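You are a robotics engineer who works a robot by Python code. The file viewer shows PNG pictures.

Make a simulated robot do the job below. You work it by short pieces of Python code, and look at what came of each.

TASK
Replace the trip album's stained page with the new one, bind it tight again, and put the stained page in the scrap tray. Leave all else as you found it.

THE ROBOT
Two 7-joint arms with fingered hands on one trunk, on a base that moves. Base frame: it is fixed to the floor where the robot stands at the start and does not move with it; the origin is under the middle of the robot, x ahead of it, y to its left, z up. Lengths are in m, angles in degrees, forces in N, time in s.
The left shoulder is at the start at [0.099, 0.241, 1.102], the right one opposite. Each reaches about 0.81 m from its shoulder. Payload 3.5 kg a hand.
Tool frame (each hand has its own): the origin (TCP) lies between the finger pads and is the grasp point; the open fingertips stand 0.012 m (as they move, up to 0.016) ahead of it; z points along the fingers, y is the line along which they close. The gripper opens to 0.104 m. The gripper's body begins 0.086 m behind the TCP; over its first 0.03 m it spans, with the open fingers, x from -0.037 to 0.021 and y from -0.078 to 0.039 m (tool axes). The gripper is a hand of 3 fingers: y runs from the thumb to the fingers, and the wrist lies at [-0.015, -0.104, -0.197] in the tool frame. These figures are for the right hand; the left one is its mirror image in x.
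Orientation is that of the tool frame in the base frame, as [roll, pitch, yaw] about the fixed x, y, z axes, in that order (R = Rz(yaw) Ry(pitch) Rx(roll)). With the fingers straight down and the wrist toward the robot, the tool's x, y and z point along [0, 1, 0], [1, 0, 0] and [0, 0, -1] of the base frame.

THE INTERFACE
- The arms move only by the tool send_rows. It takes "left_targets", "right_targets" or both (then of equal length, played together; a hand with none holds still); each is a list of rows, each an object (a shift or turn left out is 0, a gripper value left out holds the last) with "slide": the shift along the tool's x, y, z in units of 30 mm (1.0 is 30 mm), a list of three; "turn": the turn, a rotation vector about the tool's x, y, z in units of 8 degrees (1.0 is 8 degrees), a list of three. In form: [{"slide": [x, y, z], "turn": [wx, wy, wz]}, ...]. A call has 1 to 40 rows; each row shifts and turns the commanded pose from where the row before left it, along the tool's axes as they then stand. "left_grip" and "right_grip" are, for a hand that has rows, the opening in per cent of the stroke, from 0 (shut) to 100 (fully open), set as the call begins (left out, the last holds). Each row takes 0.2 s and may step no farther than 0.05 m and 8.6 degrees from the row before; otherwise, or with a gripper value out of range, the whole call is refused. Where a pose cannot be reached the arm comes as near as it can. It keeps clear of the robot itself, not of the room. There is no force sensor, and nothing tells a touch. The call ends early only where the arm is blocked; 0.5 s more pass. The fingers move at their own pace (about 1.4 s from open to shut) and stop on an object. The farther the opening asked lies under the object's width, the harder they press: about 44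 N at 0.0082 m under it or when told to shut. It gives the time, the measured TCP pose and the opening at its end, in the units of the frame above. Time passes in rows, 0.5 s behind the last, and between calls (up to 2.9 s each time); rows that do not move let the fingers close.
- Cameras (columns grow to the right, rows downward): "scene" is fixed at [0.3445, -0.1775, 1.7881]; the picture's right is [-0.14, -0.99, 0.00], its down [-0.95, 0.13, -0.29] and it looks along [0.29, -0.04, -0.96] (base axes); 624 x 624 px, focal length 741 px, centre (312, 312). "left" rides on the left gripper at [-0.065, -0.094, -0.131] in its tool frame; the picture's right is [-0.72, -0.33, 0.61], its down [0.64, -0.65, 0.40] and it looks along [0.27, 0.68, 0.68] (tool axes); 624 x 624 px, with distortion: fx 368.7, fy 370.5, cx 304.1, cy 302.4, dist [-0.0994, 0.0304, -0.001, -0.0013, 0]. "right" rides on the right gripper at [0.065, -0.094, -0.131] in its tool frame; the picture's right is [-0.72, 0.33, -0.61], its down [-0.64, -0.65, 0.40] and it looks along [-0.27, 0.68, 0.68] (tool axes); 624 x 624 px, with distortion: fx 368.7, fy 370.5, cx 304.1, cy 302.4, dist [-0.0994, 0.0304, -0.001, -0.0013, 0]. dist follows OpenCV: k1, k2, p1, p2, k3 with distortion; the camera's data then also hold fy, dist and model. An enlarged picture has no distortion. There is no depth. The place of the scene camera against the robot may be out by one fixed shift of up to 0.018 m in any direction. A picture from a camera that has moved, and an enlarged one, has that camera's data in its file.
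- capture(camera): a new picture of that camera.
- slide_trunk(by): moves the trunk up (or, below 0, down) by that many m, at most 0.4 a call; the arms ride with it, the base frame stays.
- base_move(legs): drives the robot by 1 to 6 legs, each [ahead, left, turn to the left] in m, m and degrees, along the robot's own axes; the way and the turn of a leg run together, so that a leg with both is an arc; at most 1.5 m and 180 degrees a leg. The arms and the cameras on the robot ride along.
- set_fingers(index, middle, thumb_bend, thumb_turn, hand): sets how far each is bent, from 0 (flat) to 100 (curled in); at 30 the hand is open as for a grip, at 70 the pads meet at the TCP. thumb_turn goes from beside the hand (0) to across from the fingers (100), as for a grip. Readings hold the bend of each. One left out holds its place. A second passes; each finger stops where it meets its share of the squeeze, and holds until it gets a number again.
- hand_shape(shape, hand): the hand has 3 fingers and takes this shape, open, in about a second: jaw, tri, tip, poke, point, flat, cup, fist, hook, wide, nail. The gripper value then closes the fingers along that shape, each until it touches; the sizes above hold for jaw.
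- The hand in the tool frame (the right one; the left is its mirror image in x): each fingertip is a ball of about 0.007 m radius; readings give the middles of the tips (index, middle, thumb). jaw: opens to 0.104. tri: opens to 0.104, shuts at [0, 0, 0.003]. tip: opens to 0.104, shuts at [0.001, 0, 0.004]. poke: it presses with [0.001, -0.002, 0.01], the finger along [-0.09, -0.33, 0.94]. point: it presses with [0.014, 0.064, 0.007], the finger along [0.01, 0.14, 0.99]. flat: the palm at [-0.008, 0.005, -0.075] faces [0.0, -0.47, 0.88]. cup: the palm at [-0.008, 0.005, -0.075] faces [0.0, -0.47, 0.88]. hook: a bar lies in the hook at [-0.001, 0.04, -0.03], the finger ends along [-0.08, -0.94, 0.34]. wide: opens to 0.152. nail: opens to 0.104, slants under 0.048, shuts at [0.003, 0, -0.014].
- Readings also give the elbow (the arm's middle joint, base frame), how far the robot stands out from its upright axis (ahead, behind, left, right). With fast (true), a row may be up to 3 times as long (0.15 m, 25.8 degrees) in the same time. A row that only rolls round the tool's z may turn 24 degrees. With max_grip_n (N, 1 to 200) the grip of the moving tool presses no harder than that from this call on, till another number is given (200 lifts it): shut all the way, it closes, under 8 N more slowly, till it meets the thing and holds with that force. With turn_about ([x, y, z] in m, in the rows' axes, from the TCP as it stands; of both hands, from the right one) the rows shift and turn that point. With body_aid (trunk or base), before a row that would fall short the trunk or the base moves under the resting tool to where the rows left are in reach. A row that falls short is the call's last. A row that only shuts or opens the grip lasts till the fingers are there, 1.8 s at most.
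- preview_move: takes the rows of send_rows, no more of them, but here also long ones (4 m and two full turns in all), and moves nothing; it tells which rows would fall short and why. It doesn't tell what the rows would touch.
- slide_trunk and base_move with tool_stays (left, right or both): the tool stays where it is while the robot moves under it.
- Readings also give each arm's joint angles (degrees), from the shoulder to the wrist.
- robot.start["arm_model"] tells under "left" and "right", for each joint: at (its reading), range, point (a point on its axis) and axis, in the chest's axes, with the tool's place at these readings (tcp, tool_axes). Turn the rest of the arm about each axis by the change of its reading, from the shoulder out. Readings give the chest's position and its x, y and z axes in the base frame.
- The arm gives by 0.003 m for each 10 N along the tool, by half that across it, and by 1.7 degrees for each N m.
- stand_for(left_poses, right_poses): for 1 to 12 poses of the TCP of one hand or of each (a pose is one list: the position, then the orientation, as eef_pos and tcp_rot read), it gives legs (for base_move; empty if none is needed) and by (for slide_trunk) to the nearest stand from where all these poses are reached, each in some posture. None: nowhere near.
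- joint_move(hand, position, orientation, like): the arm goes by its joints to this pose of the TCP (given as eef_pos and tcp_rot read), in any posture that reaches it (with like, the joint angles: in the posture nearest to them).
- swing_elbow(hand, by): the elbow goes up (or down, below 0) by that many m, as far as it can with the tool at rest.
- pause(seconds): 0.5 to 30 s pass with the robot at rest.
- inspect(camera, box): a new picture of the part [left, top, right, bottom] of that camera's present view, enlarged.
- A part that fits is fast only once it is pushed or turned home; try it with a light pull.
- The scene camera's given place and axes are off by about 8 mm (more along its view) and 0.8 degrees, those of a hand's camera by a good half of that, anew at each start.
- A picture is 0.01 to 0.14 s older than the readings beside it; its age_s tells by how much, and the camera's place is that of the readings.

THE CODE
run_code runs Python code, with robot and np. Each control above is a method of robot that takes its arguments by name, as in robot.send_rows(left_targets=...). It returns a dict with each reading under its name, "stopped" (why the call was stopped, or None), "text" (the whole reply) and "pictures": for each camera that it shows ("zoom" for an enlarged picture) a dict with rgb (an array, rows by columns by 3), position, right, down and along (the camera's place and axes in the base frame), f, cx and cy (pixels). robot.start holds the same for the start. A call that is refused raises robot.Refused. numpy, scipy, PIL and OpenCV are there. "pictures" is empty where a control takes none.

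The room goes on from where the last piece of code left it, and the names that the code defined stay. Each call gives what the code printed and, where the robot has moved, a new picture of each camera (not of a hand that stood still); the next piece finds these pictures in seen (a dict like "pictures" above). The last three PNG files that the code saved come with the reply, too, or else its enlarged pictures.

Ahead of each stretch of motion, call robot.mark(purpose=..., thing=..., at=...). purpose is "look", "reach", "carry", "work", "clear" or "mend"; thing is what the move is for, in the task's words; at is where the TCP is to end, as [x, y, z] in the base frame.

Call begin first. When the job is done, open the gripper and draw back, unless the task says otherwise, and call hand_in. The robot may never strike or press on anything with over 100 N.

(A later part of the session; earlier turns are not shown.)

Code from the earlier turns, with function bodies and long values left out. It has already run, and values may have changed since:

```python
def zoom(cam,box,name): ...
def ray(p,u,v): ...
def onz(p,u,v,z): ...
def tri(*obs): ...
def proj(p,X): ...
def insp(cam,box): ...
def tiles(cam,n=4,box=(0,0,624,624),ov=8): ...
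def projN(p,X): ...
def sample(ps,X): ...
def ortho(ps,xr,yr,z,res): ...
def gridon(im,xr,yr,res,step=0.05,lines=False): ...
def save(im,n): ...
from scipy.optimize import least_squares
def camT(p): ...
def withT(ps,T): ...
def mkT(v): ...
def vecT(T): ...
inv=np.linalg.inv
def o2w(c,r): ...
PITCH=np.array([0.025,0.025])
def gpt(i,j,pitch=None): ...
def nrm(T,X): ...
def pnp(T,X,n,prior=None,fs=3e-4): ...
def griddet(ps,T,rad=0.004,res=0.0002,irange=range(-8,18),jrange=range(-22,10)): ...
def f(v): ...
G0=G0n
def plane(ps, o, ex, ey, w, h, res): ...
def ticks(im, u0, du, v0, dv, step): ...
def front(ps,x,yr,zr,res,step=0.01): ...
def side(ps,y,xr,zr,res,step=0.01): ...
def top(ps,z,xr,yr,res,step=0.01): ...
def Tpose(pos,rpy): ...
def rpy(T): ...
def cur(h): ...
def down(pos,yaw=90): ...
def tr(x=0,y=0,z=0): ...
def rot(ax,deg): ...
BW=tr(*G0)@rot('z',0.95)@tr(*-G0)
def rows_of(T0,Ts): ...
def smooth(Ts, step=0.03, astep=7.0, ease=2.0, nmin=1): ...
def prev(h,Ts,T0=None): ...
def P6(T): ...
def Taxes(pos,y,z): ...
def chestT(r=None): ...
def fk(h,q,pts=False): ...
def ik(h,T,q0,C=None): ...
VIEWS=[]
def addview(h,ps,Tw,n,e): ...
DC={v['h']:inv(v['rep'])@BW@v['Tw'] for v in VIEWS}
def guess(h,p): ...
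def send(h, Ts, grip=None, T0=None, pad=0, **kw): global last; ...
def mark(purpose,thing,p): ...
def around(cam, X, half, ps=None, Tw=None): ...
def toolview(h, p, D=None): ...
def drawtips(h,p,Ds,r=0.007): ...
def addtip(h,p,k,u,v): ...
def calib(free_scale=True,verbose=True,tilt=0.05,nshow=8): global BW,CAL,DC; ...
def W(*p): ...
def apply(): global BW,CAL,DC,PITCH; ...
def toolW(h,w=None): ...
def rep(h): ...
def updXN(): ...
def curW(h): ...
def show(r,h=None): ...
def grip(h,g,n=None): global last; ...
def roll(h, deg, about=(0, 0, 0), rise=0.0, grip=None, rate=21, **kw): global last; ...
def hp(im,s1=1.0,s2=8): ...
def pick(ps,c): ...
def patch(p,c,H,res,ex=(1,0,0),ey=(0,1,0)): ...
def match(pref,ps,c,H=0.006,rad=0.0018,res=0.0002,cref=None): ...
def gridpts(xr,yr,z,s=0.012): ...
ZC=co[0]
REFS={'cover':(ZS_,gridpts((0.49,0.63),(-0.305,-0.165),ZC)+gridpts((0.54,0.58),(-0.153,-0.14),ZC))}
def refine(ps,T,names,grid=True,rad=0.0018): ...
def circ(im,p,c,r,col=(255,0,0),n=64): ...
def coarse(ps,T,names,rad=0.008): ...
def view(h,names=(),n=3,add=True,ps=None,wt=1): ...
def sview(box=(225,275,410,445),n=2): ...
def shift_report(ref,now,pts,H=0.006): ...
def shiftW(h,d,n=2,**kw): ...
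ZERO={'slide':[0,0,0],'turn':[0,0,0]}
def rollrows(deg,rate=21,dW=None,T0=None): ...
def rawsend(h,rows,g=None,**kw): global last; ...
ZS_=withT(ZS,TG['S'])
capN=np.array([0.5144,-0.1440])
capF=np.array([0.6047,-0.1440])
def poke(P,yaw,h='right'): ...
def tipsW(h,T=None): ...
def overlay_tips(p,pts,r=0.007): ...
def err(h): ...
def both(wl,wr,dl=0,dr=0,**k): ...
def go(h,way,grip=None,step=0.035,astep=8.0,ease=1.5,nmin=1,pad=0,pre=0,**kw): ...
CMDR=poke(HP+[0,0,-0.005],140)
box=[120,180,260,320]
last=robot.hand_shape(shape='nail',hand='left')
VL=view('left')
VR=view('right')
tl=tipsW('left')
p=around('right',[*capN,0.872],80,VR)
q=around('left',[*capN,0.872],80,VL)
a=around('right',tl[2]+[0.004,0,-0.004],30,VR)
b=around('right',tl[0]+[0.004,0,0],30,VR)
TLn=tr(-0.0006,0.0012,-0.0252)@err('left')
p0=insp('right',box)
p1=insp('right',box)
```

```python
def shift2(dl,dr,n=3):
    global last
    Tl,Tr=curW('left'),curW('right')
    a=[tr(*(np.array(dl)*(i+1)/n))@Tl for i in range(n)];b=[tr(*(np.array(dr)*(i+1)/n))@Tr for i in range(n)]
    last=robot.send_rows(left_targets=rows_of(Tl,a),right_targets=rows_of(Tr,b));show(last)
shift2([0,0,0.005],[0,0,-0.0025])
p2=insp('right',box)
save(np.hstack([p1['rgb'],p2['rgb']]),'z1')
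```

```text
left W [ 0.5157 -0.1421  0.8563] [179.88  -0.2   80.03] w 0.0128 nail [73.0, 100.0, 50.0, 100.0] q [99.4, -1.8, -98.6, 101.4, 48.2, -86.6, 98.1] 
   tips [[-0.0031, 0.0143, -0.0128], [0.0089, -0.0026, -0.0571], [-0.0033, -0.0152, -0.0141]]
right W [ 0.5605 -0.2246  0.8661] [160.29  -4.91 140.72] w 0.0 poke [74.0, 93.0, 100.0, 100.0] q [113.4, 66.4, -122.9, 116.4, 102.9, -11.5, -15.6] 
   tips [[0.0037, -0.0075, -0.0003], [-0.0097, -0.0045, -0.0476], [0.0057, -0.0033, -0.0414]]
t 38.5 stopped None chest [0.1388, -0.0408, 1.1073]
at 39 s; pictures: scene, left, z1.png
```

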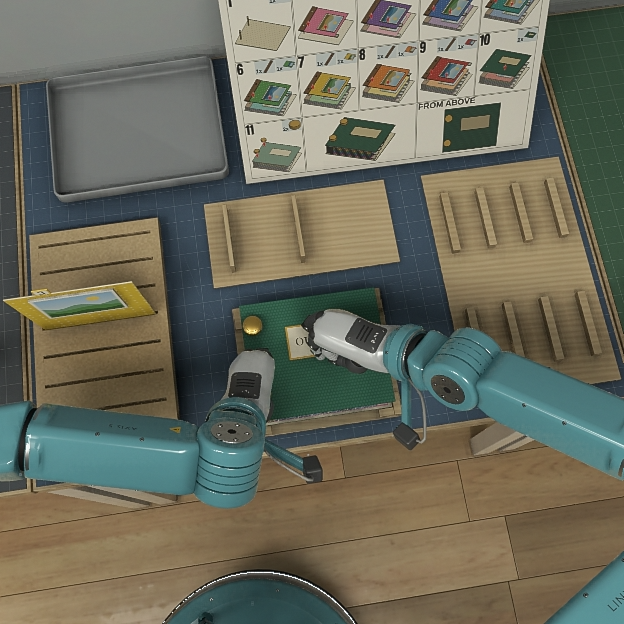

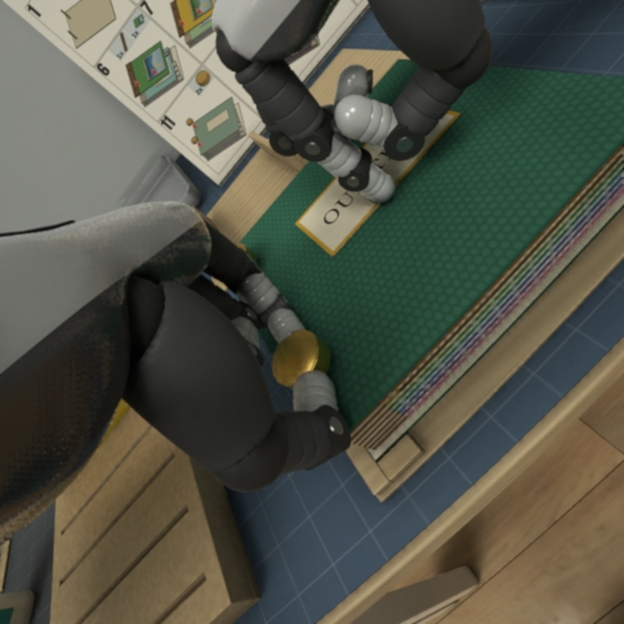

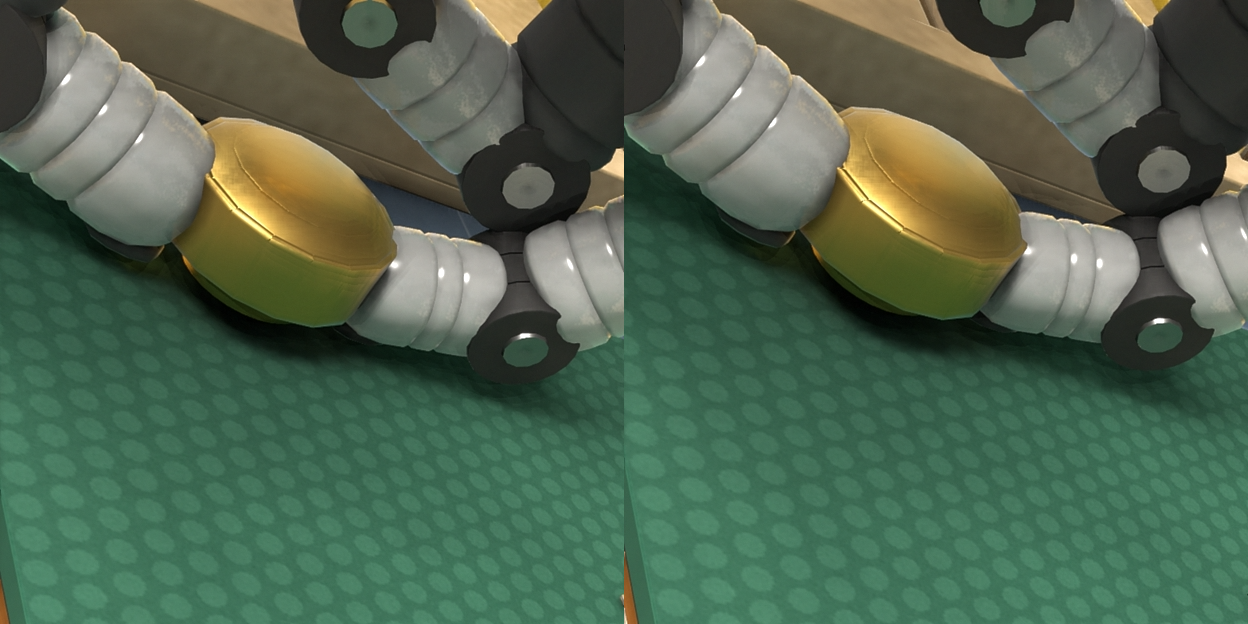

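```python
VL=view('left');VR=view('right')
print('cmd left',TLn[:3,3]+[0,0,0.011],'cmd right',CMDR[:3,3]+[0,0,-0.0025])
save(np.vstack([front(VR,0.4808,(-0.30,-0.11),(0.805,0.885),0.00015),front(VL,0.4808,(-0.30,-0.11),(0.805,0.885),0.00015)]),'z1')
```

```text
left pts 0 13 med 0.35 max 1.30 mrad vs guess: deg [ 0.08  0.3  -0.08] mm [-1.9  2.4 -0.6]
tool by camera [ 0.5135 -0.1405  0.8552] [180.     0.07  79.91]
right pts 0 24 med 0.29 max 1.51 mrad vs guess: deg [-0.09 -0.02  0.03] mm [1.1 0.9 0.3]
tool by camera [ 0.5616 -0.2239  0.8662] [160.36  -4.95 140.66]
cmd left [ 0.5135 -0.141   0.8613] cmd right [ 0.5601 -0.2243  0.8567]
at 39 s; pictures: z1.png
```

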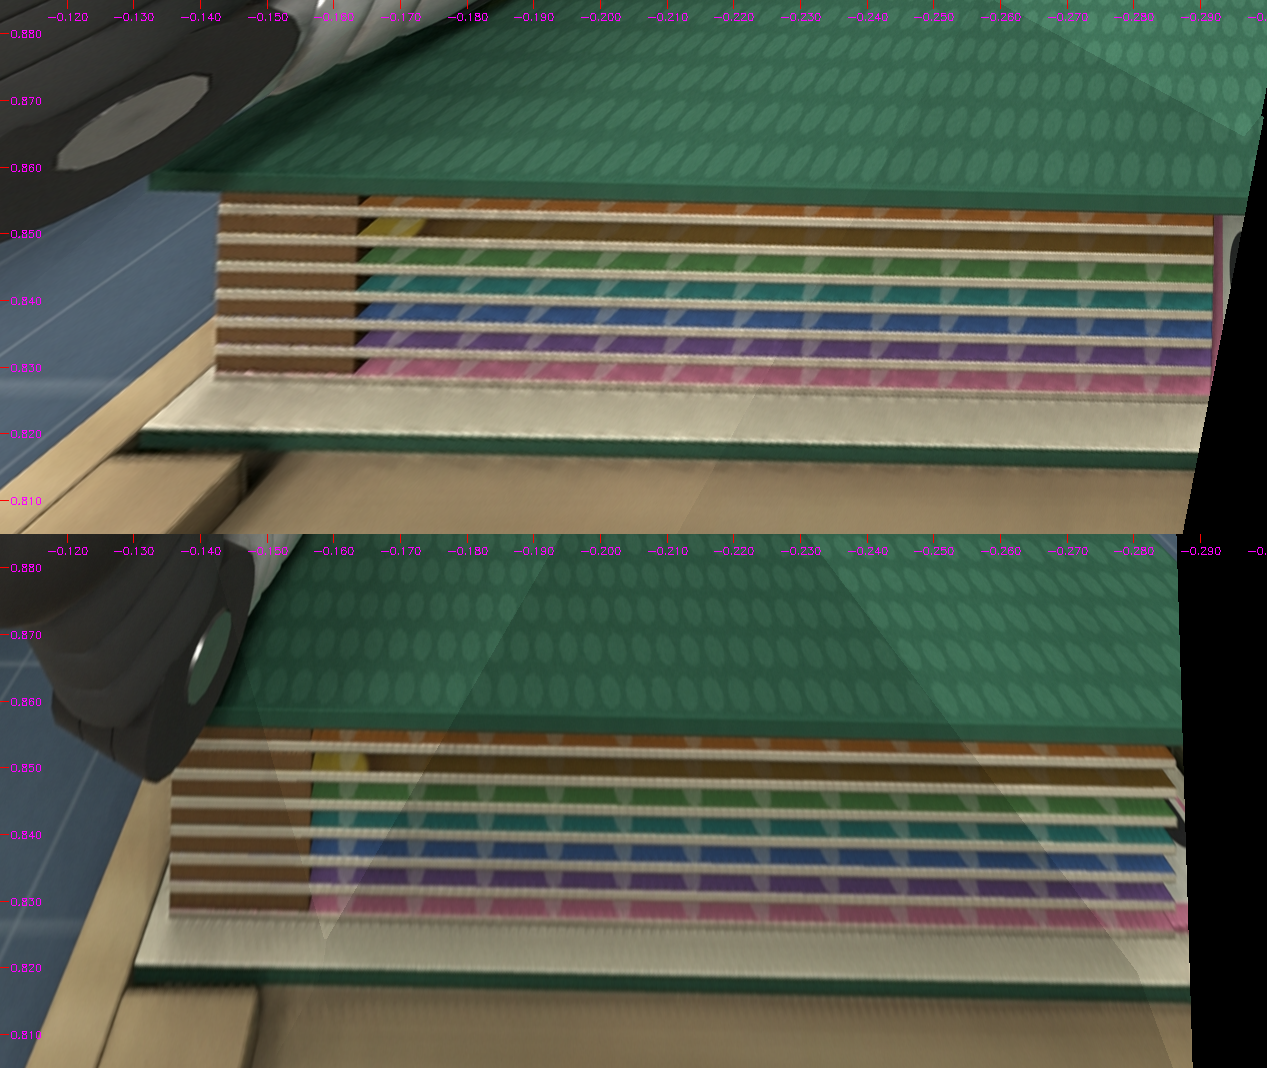

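```python
mark('mend','set the album back down in its jig',[*capN,0.851])
shift2([0,0,-0.0105],[0,0,0.007],4)
RPARK=poke([0.575,-0.325,0.885],140)
mark('clear','right hand off the cover',RPARK)
go('right',[tr(0.002,-0.012,0.018)@curW('right'),RPARK],step=0.03)
VR=view('right');show(last,'left')
p0=around('right',[*capN,0.865],30,VR);q0=around('right',[*capF,0.865],30,VR)
l0=insp('left',[245,305,355,415])
mark('work','near cap: unscrew',[*capN,0.851])
rawsend('left',rollrows(56),turn_about=[-0.0028,0.0014,0])
p1=around('right',[*capN,0.865],30,VR);l1=insp('left',[245,305,355,415])
save(np.vstack([np.hstack([p0['rgb'],p1['rgb']]),np.hstack([l0['rgb'],l1['rgb']])]),'z1')
```

```text
left W [ 0.5147 -0.1426  0.8507] [179.66   0.1   79.98] w 0.0129 nail [73.0, 100.0, 50.0, 100.0] q [98.6, -1.7, -99.1, 101.3, 47.0, -86.2, 98.3] 
   tips [[-0.0026, 0.014, -0.0133], [0.0089, -0.0026, -0.0571], [-0.0033, -0.0152, -0.0141]]
right W [ 0.5598 -0.2244  0.8656] [160.85  -4.92 140.71] w 0.0 poke [74.0, 93.0, 100.0, 100.0] q [113.5, 66.4, -123.1, 116.4, 102.4, -11.8, -15.2] 
   tips [[0.0039, -0.007, 0.0003], [-0.0097, -0.0045, -0.0476], [0.0057, -0.0033, -0.0414]]
t 39.8 stopped None chest [0.1385, -0.0404, 1.1073]
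6 rows
right W [ 0.5747 -0.3281  0.893 ] [160.53  -5.38 140.91] w 0.0 poke [71.0, 93.0, 100.0, 100.0] q [102.4, 77.7, -103.4, 103.9, 133.8, -32.7, -52.3] 
   tips [[0.0016, -0.0027, 0.0011], [-0.0097, -0.0045, -0.0476], [0.0057, -0.0033, -0.0414]]
t 41.6 stopped None chest [0.1386, -0.0404, 1.1073]
right pts 0 52 med 0.44 max 3.26 mrad vs guess: deg [0.01 0.13 0.06] mm [ 0.9  0.6 -0.5]
tool by camera [ 0.5759 -0.3277  0.8928] [160.44  -5.37 140.81]
left W [ 0.5145 -0.1427  0.8509] [179.59   0.12  79.97] w 0.0129 nail [73.0, 100.0, 50.0, 100.0] q [98.7, -1.7, -99.1, 101.4, 46.9, -86.2, 98.4] 
   tips [[-0.0029, 0.0154, -0.013], [0.0089, -0.0026, -0.0571], [-0.0027, -0.0158, -0.0148]]
t 41.6 stopped None chest [0.1386, -0.0404, 1.1073]
left W [ 0.5144 -0.1431  0.851 ] [179.77   0.45 135.85] w 0.0129 nail [73.0, 100.0, 50.0, 100.0] q [92.5, -20.3, -93.0, 73.5, 55.1, -115.6, 135.5] 
   tips [[-0.0029, 0.0154, -0.013], [0.0089, -0.0026, -0.0571], [-0.0019, -0.0153, -0.0149]]
t 42.9 stopped None chest [0.1395, -0.0392, 1.1066]
at 43 s; pictures: scene, right, left, z1.png
```

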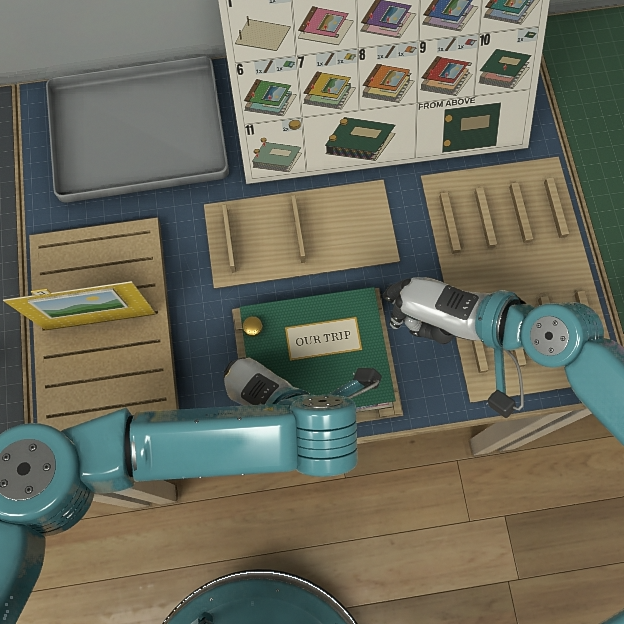

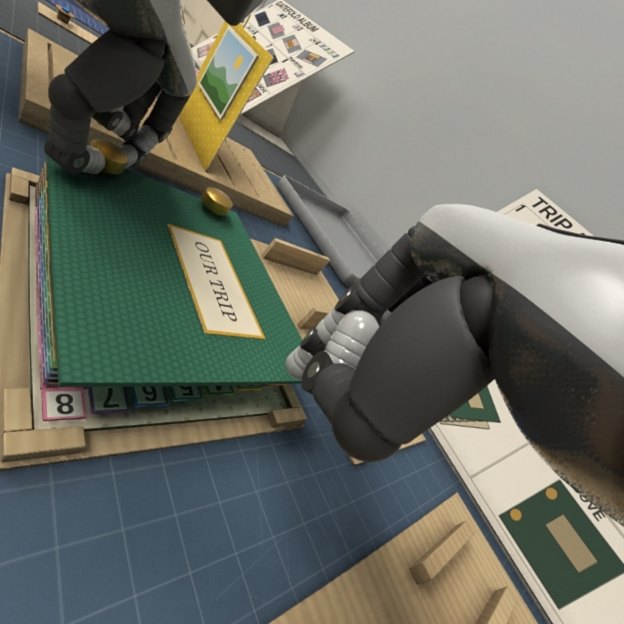

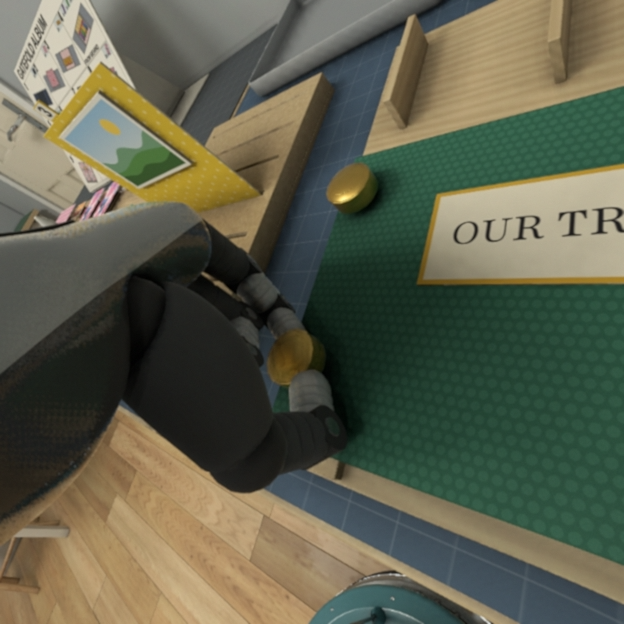

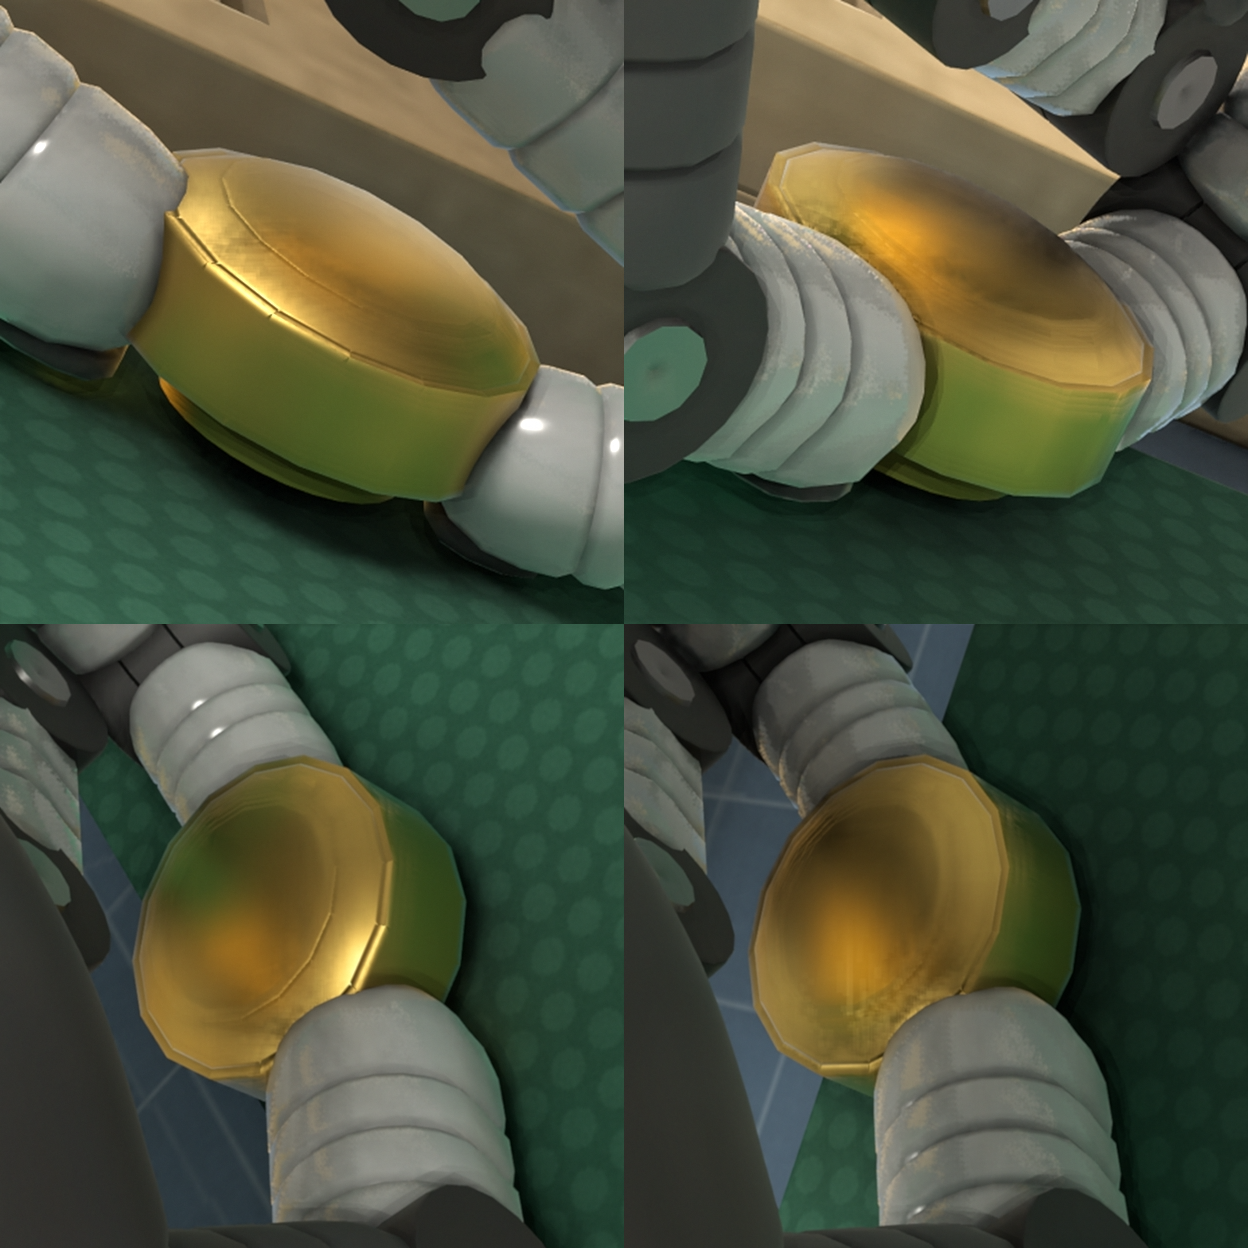

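```python
r=robot.preview_move(left_targets=rollrows(-240,rate=10));print(r['text'])
q=np.array(last['left_joint angles'])
for y in (100,60,20,-20,-40,-60,-80):
    q,e,ea,m=ik('left',BW@down([*capN,0.851],y),q);print(y,q.round(0),round(e,1),round(m))
q=np.array(last['left_joint angles'])
for y in (140,120,100,60,20,-20,-40):
    q,e,ea,m=ik('left',BW@down([*capF,0.851],y),q);print('far',y,q.round(0),round(e,1),round(m))
save(np.hstack([q0['rgb'],p0['rgb']]),'z1')
```

```text
left hand would fall short: row 23, 24, 25 (row 23: joint 2 at its end (1 is at the shoulder); short by 0.002 m and 10.0 degrees; the last pose is in reach with the trunk moved by -0.15 m; with body_aid the robot looks for a place from which the rows are in reach)
left fingertips at the last pose, as now bent (base frame): [[0.506, -0.138, 0.852], [0.52, -0.154, 0.897], [0.535, -0.146, 0.854]]
100 [ 102.  -10. -102.   94.   55.  -95.  116.] 0.0 13
60 [ 97.   5. -97. 104.  47. -74.  78.] 0.0 28
20 [ 90.  12. -87.  98.  65. -57.  20.] 0.0 35
-20 [ 85.   5. -77.  78.  94. -68. -43.] 0.0 28
-40 [ 88.  -2. -79.  64. 105. -79. -68.] 0.0 21
-60 [ 91. -11. -82.  46. 112. -91. -92.] 0.0 12
-80 [  95.  -23.  -90.   27.  116. -102. -117.] 2.4 0
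far 140 [  93.  -23.  -90.   50.   49. -105.  120.] 6.6 0
far 120 [ 97. -18. -97.  61.  53. -96. 110.] 0.0 5
far 100 [ 98.  -9. -97.  74.  50. -87.  98.] 0.0 14
far 60 [ 93.   4. -90.  84.  50. -67.  59.] 0.0 27
far 20 [ 87.   6. -79.  74.  75. -57.  -4.] 0.0 29
far -20 [ 89.  -8. -72.  40. 100. -76. -67.] 0.0 15
far -40 [ 95. -22. -80.  11. 112. -88. -98.] 7.9 1
at 43 s; pictures: scene, z1.png
```

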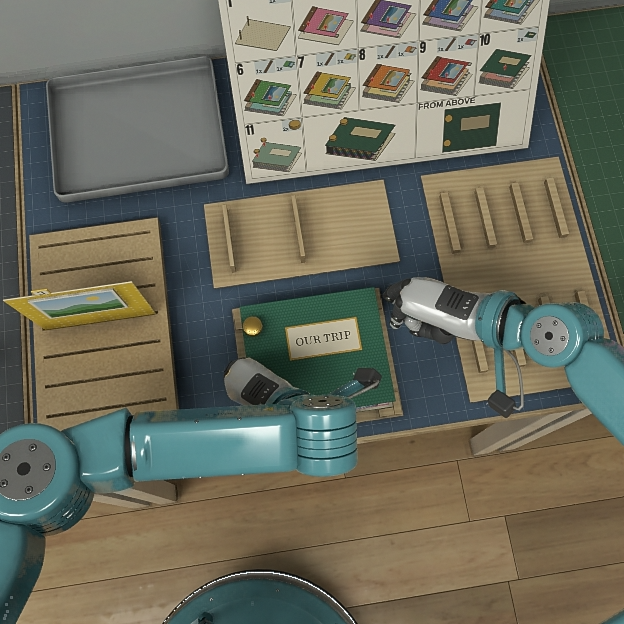

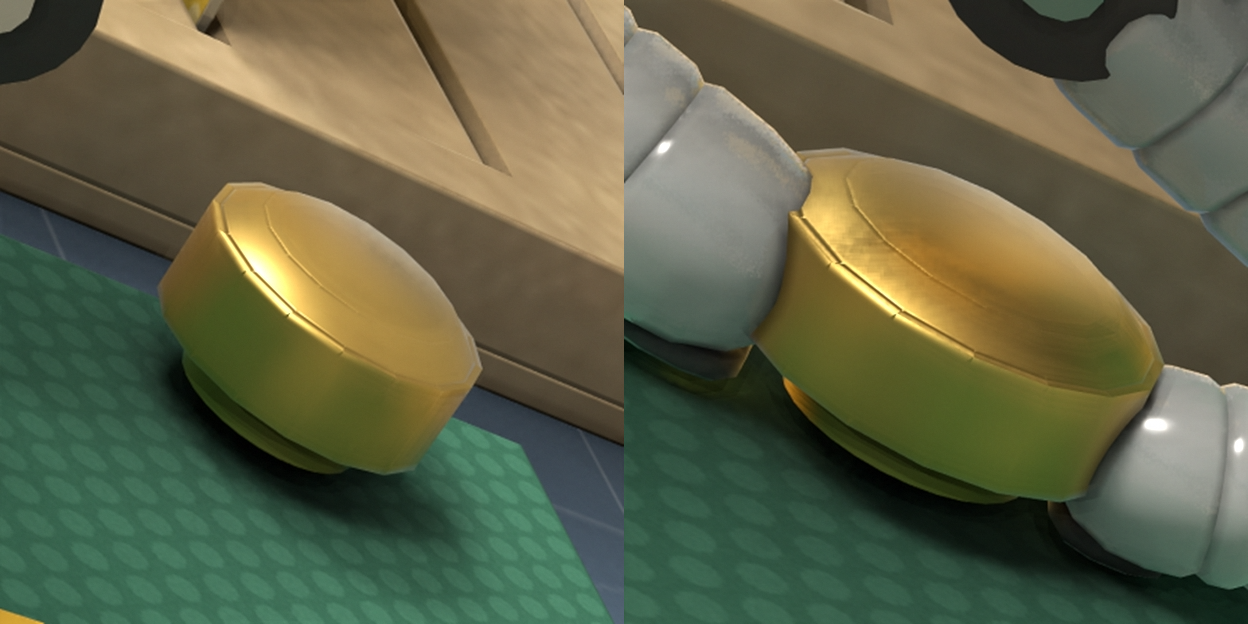

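```python
ABOUT=[-0.0028,0.0012,0]
def rollrows(deg,rate=21,rise=0.0):
    n=int(np.ceil(abs(deg)/rate))+1;w=np.ones(n);w[0]=w[-1]=0.5;w/=w.sum()
    return [{'slide':[0,0,float(-rise*k/0.03)],'turn':[0,0,float(-deg*k/8)]} for k in w]
def up(d): return {'slide':[0,0,float(-d/0.03)],'turn':[0,0,0]}
rawsend('left',[up(0.0008)]+rollrows(-196),41,turn_about=ABOUT)
p2=around('right',[*capN,0.865],30,VR)
grip('left',0,20)
rawsend('left',rollrows(190)+[up(0.002)],turn_about=ABOUT)
p3=around('right',[*capN,0.865],30,VR)
save(np.vstack([np.hstack([p0['rgb'],p1['rgb']]),np.hstack([p2['rgb'],p3['rgb']])]),'z1')
```

```text
left W [ 0.5179 -0.1472  0.8515] [179.84  -0.32 -60.23] w 0.0428 nail [62.0, 93.0, 41.0, 100.0] q [92.6, -12.5, -84.8, 43.7, 114.9, -90.3, -94.3] 
   tips [[-0.0008, 0.0288, -0.0138], [0.0093, -0.0044, -0.0467], [-0.0016, -0.0287, -0.0148]]
t 46.9 stopped None chest [0.1401, -0.0407, 1.1056]
left W [ 0.5172 -0.1506  0.8513] [-179.95   -0.37  -60.2 ] w 0.0167 nail [73.0, 99.0, 50.0, 100.0] q [92.7, -13.0, -84.9, 43.3, 114.8, -90.2, -94.2] 
   tips [[-0.0029, 0.015, -0.0129], [0.0077, -0.0042, -0.0552], [-0.0012, -0.016, -0.0161]]
t 48.9 stopped None chest [0.1384, -0.0399, 1.106]
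left W [ 0.5098 -0.1399  0.8533] [179.94   0.25 129.9 ] w 0.0146 nail [73.0, 100.0, 50.0, 100.0] q [91.8, -17.6, -91.8, 78.9, 52.2, -115.8, 131.3] 
   tips [[-0.0033, 0.015, -0.0142], [0.0078, -0.0036, -0.0589], [0.0031, -0.0156, -0.0162]]
t 51.8 stopped None chest [0.1384, -0.0377, 1.1048]
at 52 s; pictures: scene, left, z1.png
```

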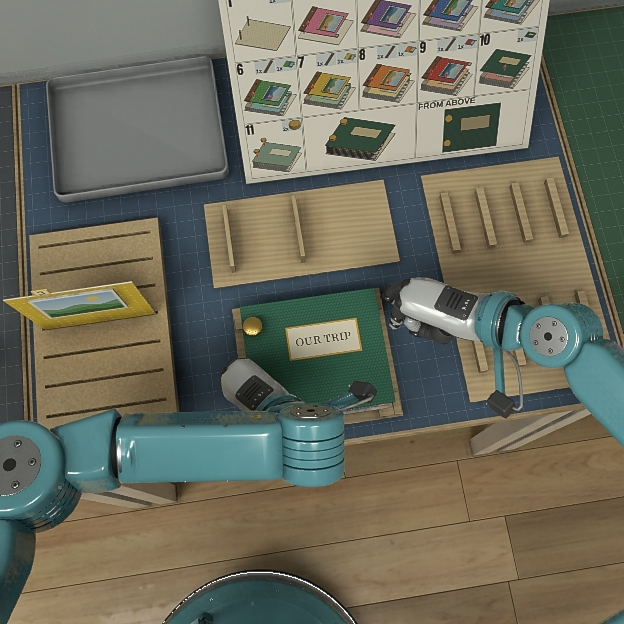

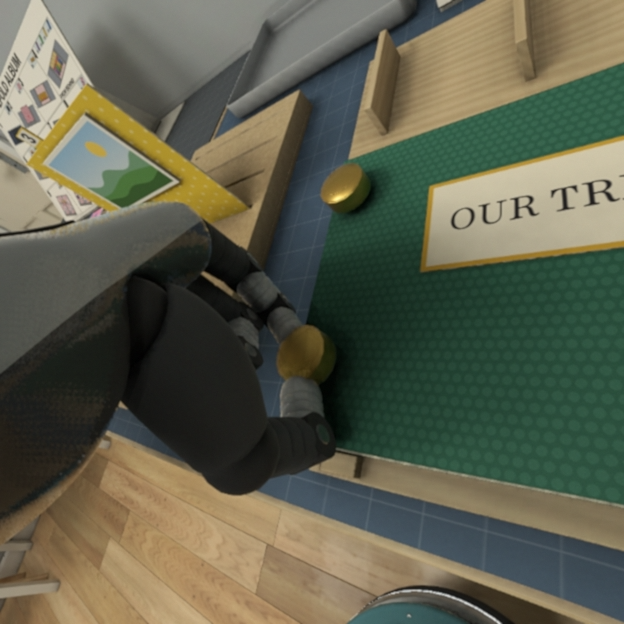

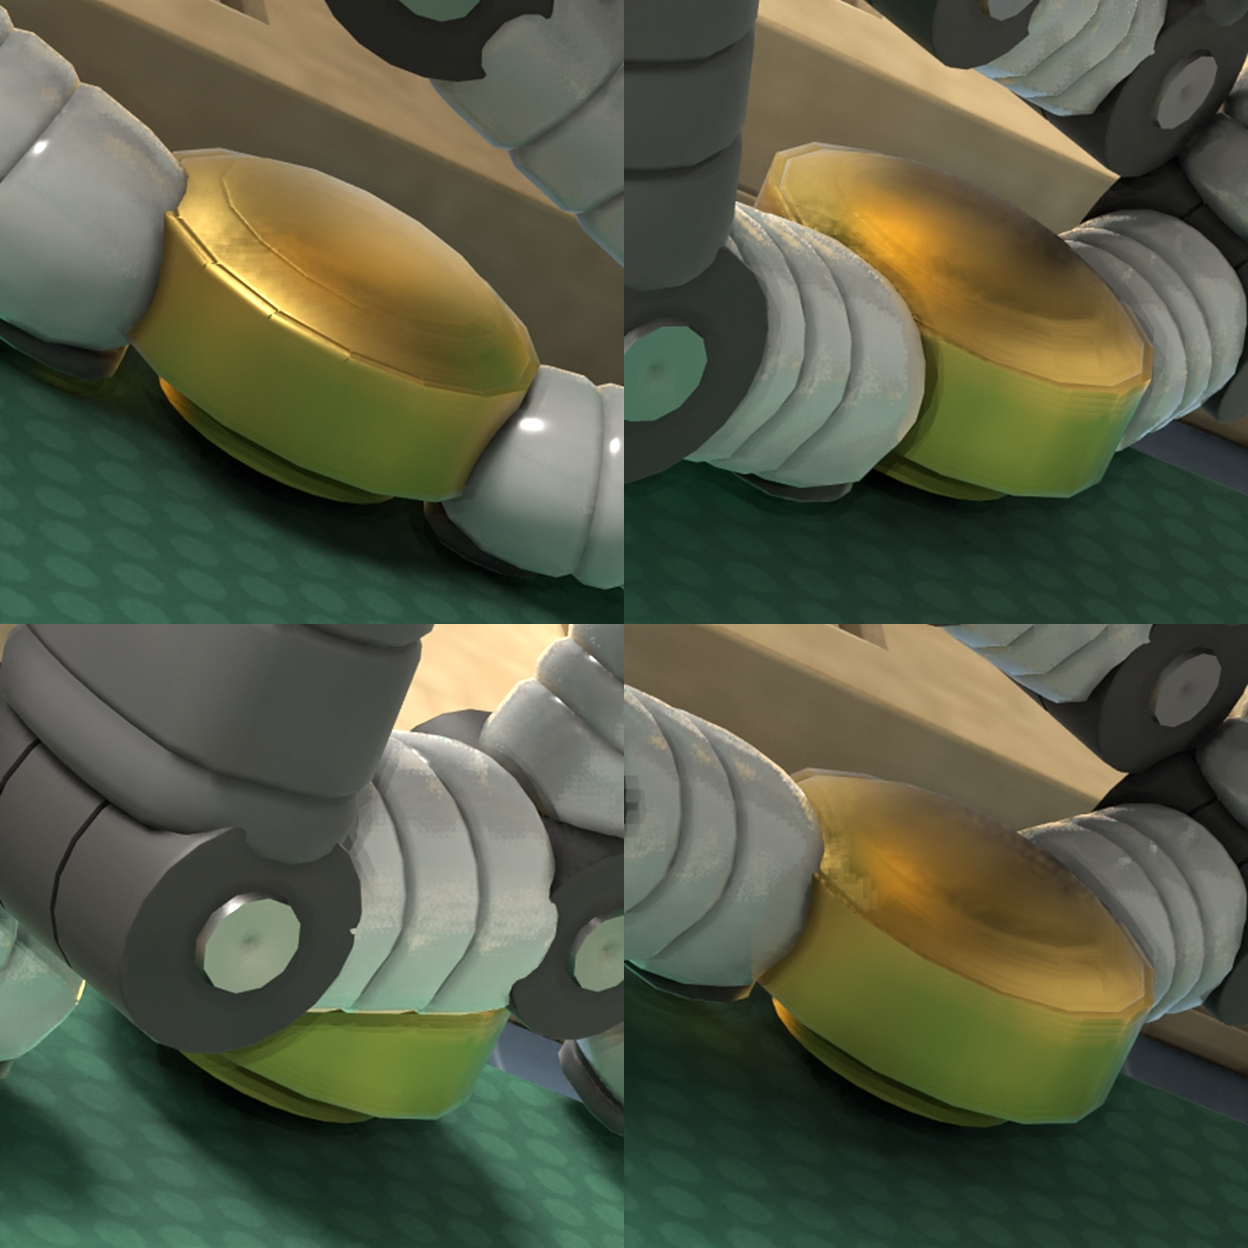

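```python
VL=view('left')
q1=around('right',[*capF,0.865],30,VR)
def locshift(a,b,pts):
    out=[]
    for c in pts:
        m=match([a],[b],np.array(c),H=0.004,rad=0.0017,res=0.0001)
        if m and m[1]>0.6: out.append(m[0])
    return np.median(out,0)*1e3 if out else None,len(out)
ptsN=gridpts((0.51,0.53),(-0.165,-0.155),ZC,0.003);ptsF=gridpts((0.585,0.605),(-0.17,-0.16),ZC,0.003)
for n,pp in (('p1',p1),('p2',p2),('p3',p3)): print(n,locshift(p0,pp,ptsN))
print('q',locshift(q0,q1,ptsF))
def facing(p,c,w=0.036,z=(0.845,0.877),res=0.00006):
    d=np.r_[c,0]-p['position'];d[2]=0;d/=np.linalg.norm(d);ex=np.array([d[1],-d[0],0])
    return ticks(plane(p,np.r_[c,z[1]]-ex*w/2,ex,[0,0,-1],w,z[1]-z[0],res),-w/2,res,z[1],-res,0.005)
save(np.vstack([np.hstack([facing(p0,capN),facing(p3,capN)]),np.hstack([facing(q0,capF),facing(q1,capF)])]),'z1')
```

```text
left pts 0 24 med 0.22 max 0.48 mrad vs guess: deg [ 0.01  0.09 -0.06] mm [-0.8 -0.2 -0.6]
tool by camera [ 0.509  -0.1403  0.8525] [179.98   0.36 129.9 ]
p1 (array([-0.6721, -0.3407]), 2)
p2 (array([-1.5146, -0.7142]), 2)
p3 (array([-0.9532, -1.3326]), 5)
q (array([-1.0423, -1.5584]), 22)
at 52 s; pictures: z1.png
```

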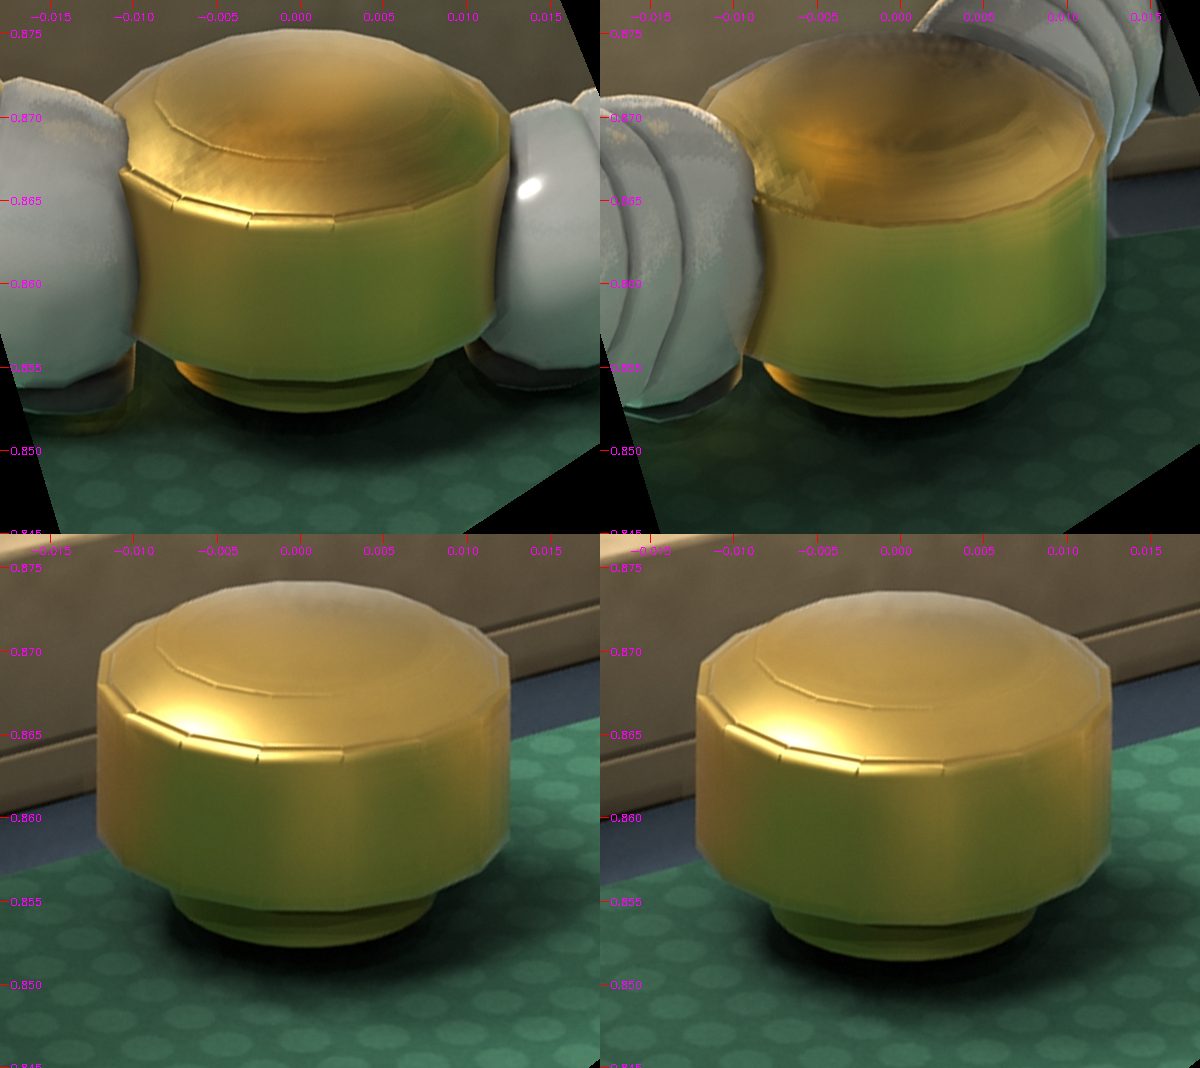

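```python
rawsend('left',[up(-0.001)]+rollrows(-182),41,turn_about=ABOUT)
VL=view('left')
S1=sview();shift_report(ZS_,S1,REFS['cover'][1])
Tl=err('left');print('cap in tool',(inv(Tl)@np.r_[capN,0.862,1])[:3])
p4=around('right',[*capN,0.865],45,VR);l=around('left',[*capN,0.865],70,VL)
save(np.hstack([p4['rgb'],l['rgb']]),'z1')
```

```text
left W [ 0.5177 -0.1472  0.8524] [179.74  -0.1  -52.06] w 0.0435 nail [63.0, 93.0, 40.0, 100.0] q [92.0, -8.2, -84.3, 50.9, 114.3, -84.6, -84.9] 
   tips [[-0.0008, 0.0296, -0.0138], [0.0091, -0.0042, -0.0472], [-0.0003, -0.0295, -0.0151]]
t 55.6 stopped None chest [0.1399, -0.0399, 1.1063]
few points
109 centre [ 0.5562 -0.247 ] shift mm [0.35 0.06] yaw -0.243
cap in tool [-0.0045  0.0007 -0.0096]
at 56 s; pictures: scene, left, z1.png
```

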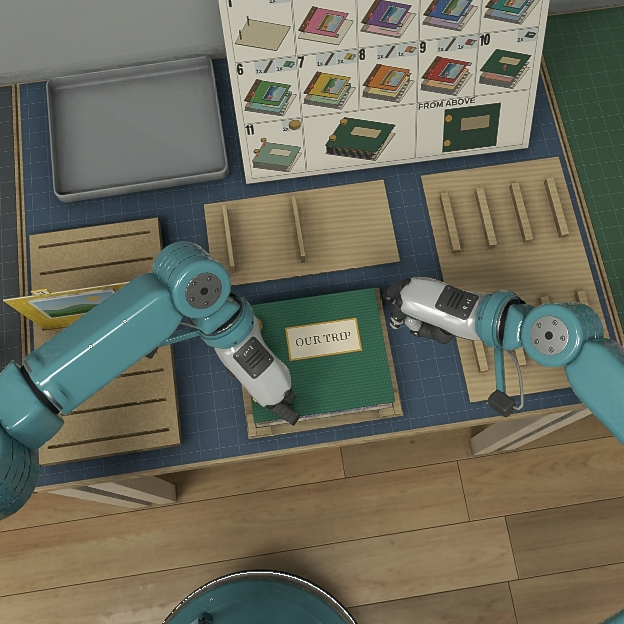

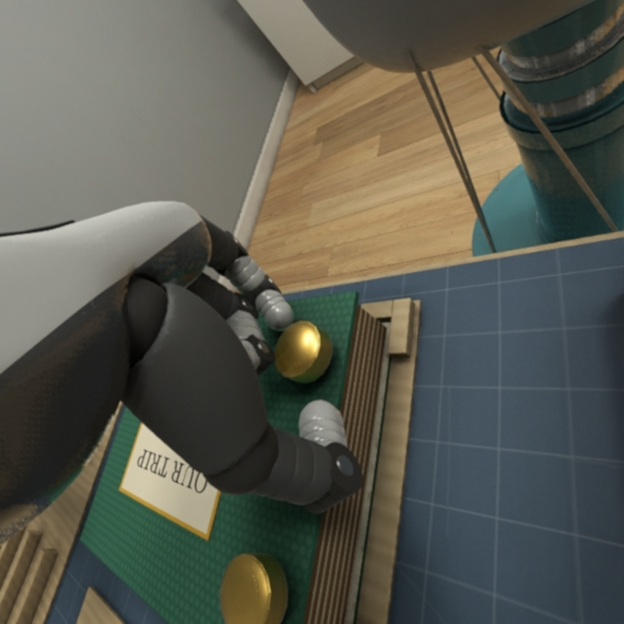

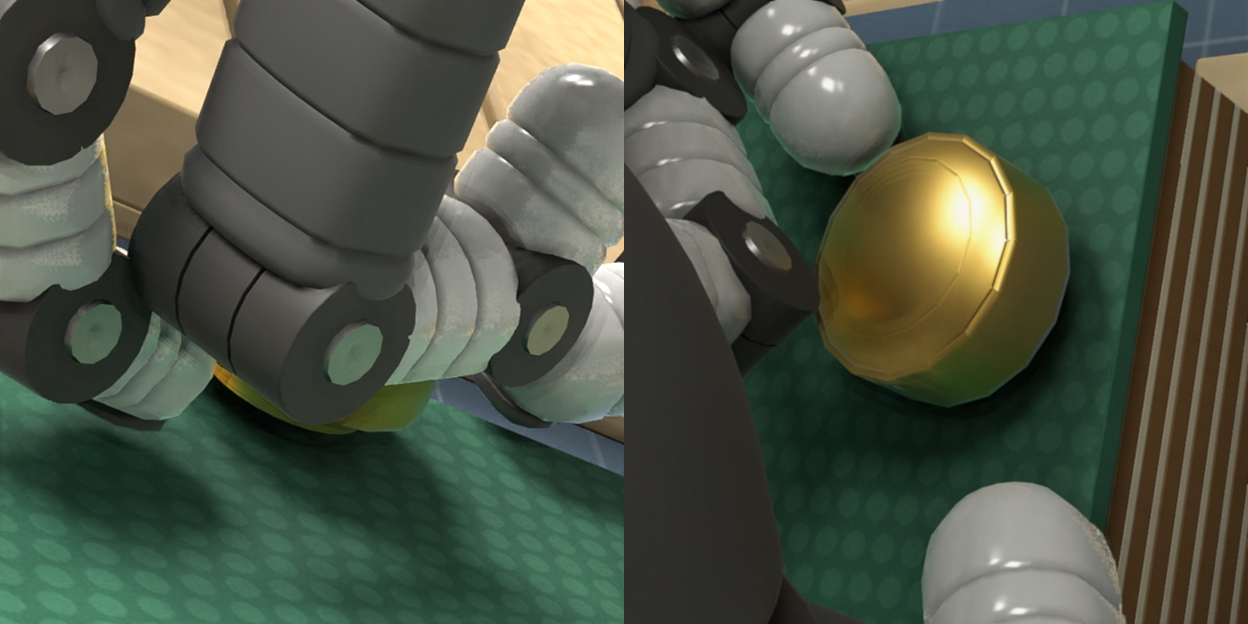

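```python
def view(h,names=(),n=3,add=True,ps=None,wt=1,wide=False):
    ps=tiles(h,n) if ps is None else ps
    T0=inv(BW)@rep(h)@DC[h];T=coarse(ps,T0,names)
    ob=griddet(ps,T,rad=0.0062)
    if len(ob)>=6:
        X=np.array([gpt(*a) for a,b in ob]);nn=np.array([b for a,b in ob]);T,e=pnp(T,X,nn,prior=np.r_[[0.1]*3,[0.03]*3])
    r=refine(ps,T,names)
    if r is None: print('few points',len(ob));return withT(ps,T0)
    T,X,nn,e,nt=r;d=vecT(inv(T0)@T)
    print(h,'pts',nt,len(X)-nt,'med %.2f max %.2f mrad'%(np.median(e)*1e3,e.max()*1e3),'vs guess: deg',np.degrees(d[:3]).round(2),'mm',((T[:3,3]-T0[:3,3])*1e3).round(1))
    if add: VIEWS.append(dict(h=h,rep=rep(h),tool=cur(h),Tw=T.copy(),t=last['clock'],wt=wt));print('tool by camera',toolW(h)[:3,3],rpy(toolW(h)).round(2))
    return withT(ps,T)
VL=view('left',ps=VL)
updXN();calib(nshow=14)
```

```text
left pts 0 20 med 1.38 max 2.58 mrad vs guess: deg [ 0.46 -0.31 -0.28] mm [ 5.   0.2 -1. ]
tool by camera [ 0.5214 -0.1476  0.8522] [179.13   0.04 -52.03]
yaw 1.00 tilt [ 0.02 -0.1 ] t [  5.5   3.2 -13.6] +- [0.2 0.3 1. ] pitch 0.02547 +- 0.00002
right [-0.24  0.28 -0.1 ] [-8.   5.  -4.5] +- [0.8 0.6 0.6]
left [ 0.35 -0.44 -0.44] [1.6 4.1 5.7] +- [0.6 0.6 0.7]
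[[ 0.   -0.08  0.08  0.69 -0.31 -0.06]
 [-0.22  0.05  0.08 -0.44 -1.01 -0.16]
 [-0.07 -0.1   0.13  0.07  0.5  -1.34]
 [-0.19 -0.01  0.02  0.49 -2.07 -0.55]
 [ 0.08 -0.07 -0.08 -1.09 -0.24 -0.03]
 [-0.07  0.08 -0.09 -0.46 -0.11 -1.34]
 [ 0.01 -0.03 -0.05 -0.63  0.19 -0.05]
 [-0.03 -0.08  0.09  0.28 -0.7   0.87]
 [-0.01 -0.01 -0.04  1.19  0.63 -0.74]
 [ 0.02  0.25 -0.01 -0.    1.69 -0.12]
 [-0.1  -0.02 -0.    0.01 -1.04  0.52]
 [ 0.    0.13  0.02 -0.22 -0.23  0.83]
 [-0.03  0.12 -0.05 -0.21 -0.14  1.01]
 [ 0.25 -0.25 -0.13  0.05  1.49  0.05]]
tips []
at 56 s; pictures: none, as the robot has not moved
```

```python
ZPRI=-0.0105
def calib(verbose=True,nshow=8):
    global CAL
    def unpack(v):
        B=tr(*G0)@mkT(np.r_[v[13],v[14],v[0],v[1:4]])@tr(*-G0)
        return B,{'right':mkT(v[4:10]),'left':mkT(v[15:21])},1+v[10]
    def f(v):
        B,D,s=unpack(v);r=[]
        for w in VIEWS:
            T=w['Tw'].copy();T[:3,3]=G0+s*(T[:3,3]-G0)
            e=vecT(inv(w['rep']@D[w['h']])@B@T);k=w.get('wt',1);r+=list(k*e[:3]/np.radians(0.12))+list(k*e[3:]/0.0008)
        for k in (4,15): r+=list(v[k:k+3]/np.radians(0.4))+list(v[k+3:k+6]/0.004)
        r+=[v[10]/1e-6,v[11],v[12],v[13]/np.radians(0.05),v[14]/np.radians(0.05),(v[3]-ZPRI)/0.0005]
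        return np.array(r)
    s=least_squares(f,np.zeros(21),x_scale=1e-3);v=s.x;sd=np.sqrt(np.diag(inv(s.jac.T@s.jac)))
    B,D,sc=unpack(v);CAL=(B,D,1.0)
    if verbose:
        print('yaw %.2f'%np.degrees(v[0]),'tilt',np.degrees(v[13:15]).round(2),'t',(v[1:4]*1e3).round(1))
        for h,k in (('right',4),('left',15)): print(h,np.degrees(v[k:k+3]).round(2),(v[k+3:k+6]*1e3).round(1),'+-',(sd[k+3:k+6]*1e3).round(1))
        n=len(VIEWS)*6;res=s.fun[:n].reshape(-1,6)*np.r_[[0.12]*3,[0.8]*3];print(res.round(2)[-nshow:])
calib(nshow=3);apply();print(PITCH)
capN=np.array([0.5143,-0.1443]);capF=np.array([0.6046,-0.1445])
for w in VIEWS:
    if w['h']=='left' and w['t']>20: print(w['t'],(inv(toolW('left',w))@np.r_[capN,0.862,1])[:3])
ABOUT=[-0.002,-0.0004,0]
rawsend('left',[{'slide':[-0.0035/0.03,0.0019/0.03,0],'turn':[0,0,0]}]+[ZERO]*3,0,max_grip_n=20)
l=insp('left',[245,305,355,415])
rawsend('left',rollrows(165)+[up(0.002)],turn_about=ABOUT)
p5=around('right',[*capN,0.865],30,VR);q2=around('right',[*capF,0.865],30,VR);l2=insp('left',[245,305,355,415])
save(np.hstack([l['rgb'],l2['rgb']]),'z2')
save(np.vstack([np.hstack([facing(p3,capN),facing(p5,capN)]),np.hstack([facing(q1,capF),facing(q2,capF)])]),'z1')
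```

```text
yaw 1.00 tilt [ 0.01 -0.07] t [  5.5   2.8 -10.7]
right [-0.25  0.27 -0.1 ] [-6.1  3.6 -5.9] +- [0.5 0.4 0.4]
left [ 0.34 -0.43 -0.44] [0.  2.7 4. ] +- [0.5 0.4 0.5]
[[ 0.    0.12  0.04 -0.25 -0.49  1.03]
 [-0.03  0.1  -0.04 -0.09 -0.06  0.75]
 [ 0.28 -0.27 -0.15 -0.4   1.91  0.14]]
[0.0255 0.0255]
24.2 [0.002  0.0002 0.0444]
27.8 [-0.0011 -0.0008  0.0079]
33.6 [-0.0012 -0.0014  0.0137]
38.5 [-0.0028 -0.0004 -0.0065]
51.8 [-0.0057 -0.0004 -0.0092]
55.6 [-0.0062  0.0018 -0.0095]
left W [ 0.5159 -0.1467  0.8509] [179.93   0.03 -52.18] w 0.0242 nail [73.0, 94.0, 50.0, 100.0] q [91.9, -7.4, -84.4, 53.0, 113.9, -84.0, -83.6] 
   tips [[-0.0025, 0.0163, -0.0137], [0.0074, -0.0031, -0.0487], [-0.0019, -0.0201, -0.0158]]
t 56.9 stopped None chest [0.1398, -0.0402, 1.1063]
left W [ 0.5141 -0.1417  0.8534] [-179.99    0.18  112.63] w 0.0165 nail [73.0, 100.0, 50.0, 100.0] q [92.0, -12.2, -92.3, 88.4, 47.5, -109.5, 118.9] 
   tips [[-0.0033, 0.0142, -0.0141], [0.008, -0.0021, -0.0588], [-0.0017, -0.0154, -0.0149]]
t 59.4 stopped None chest [0.1398, -0.0402, 1.1061]
at 59 s; pictures: scene, left, z2.png, z1.png
```

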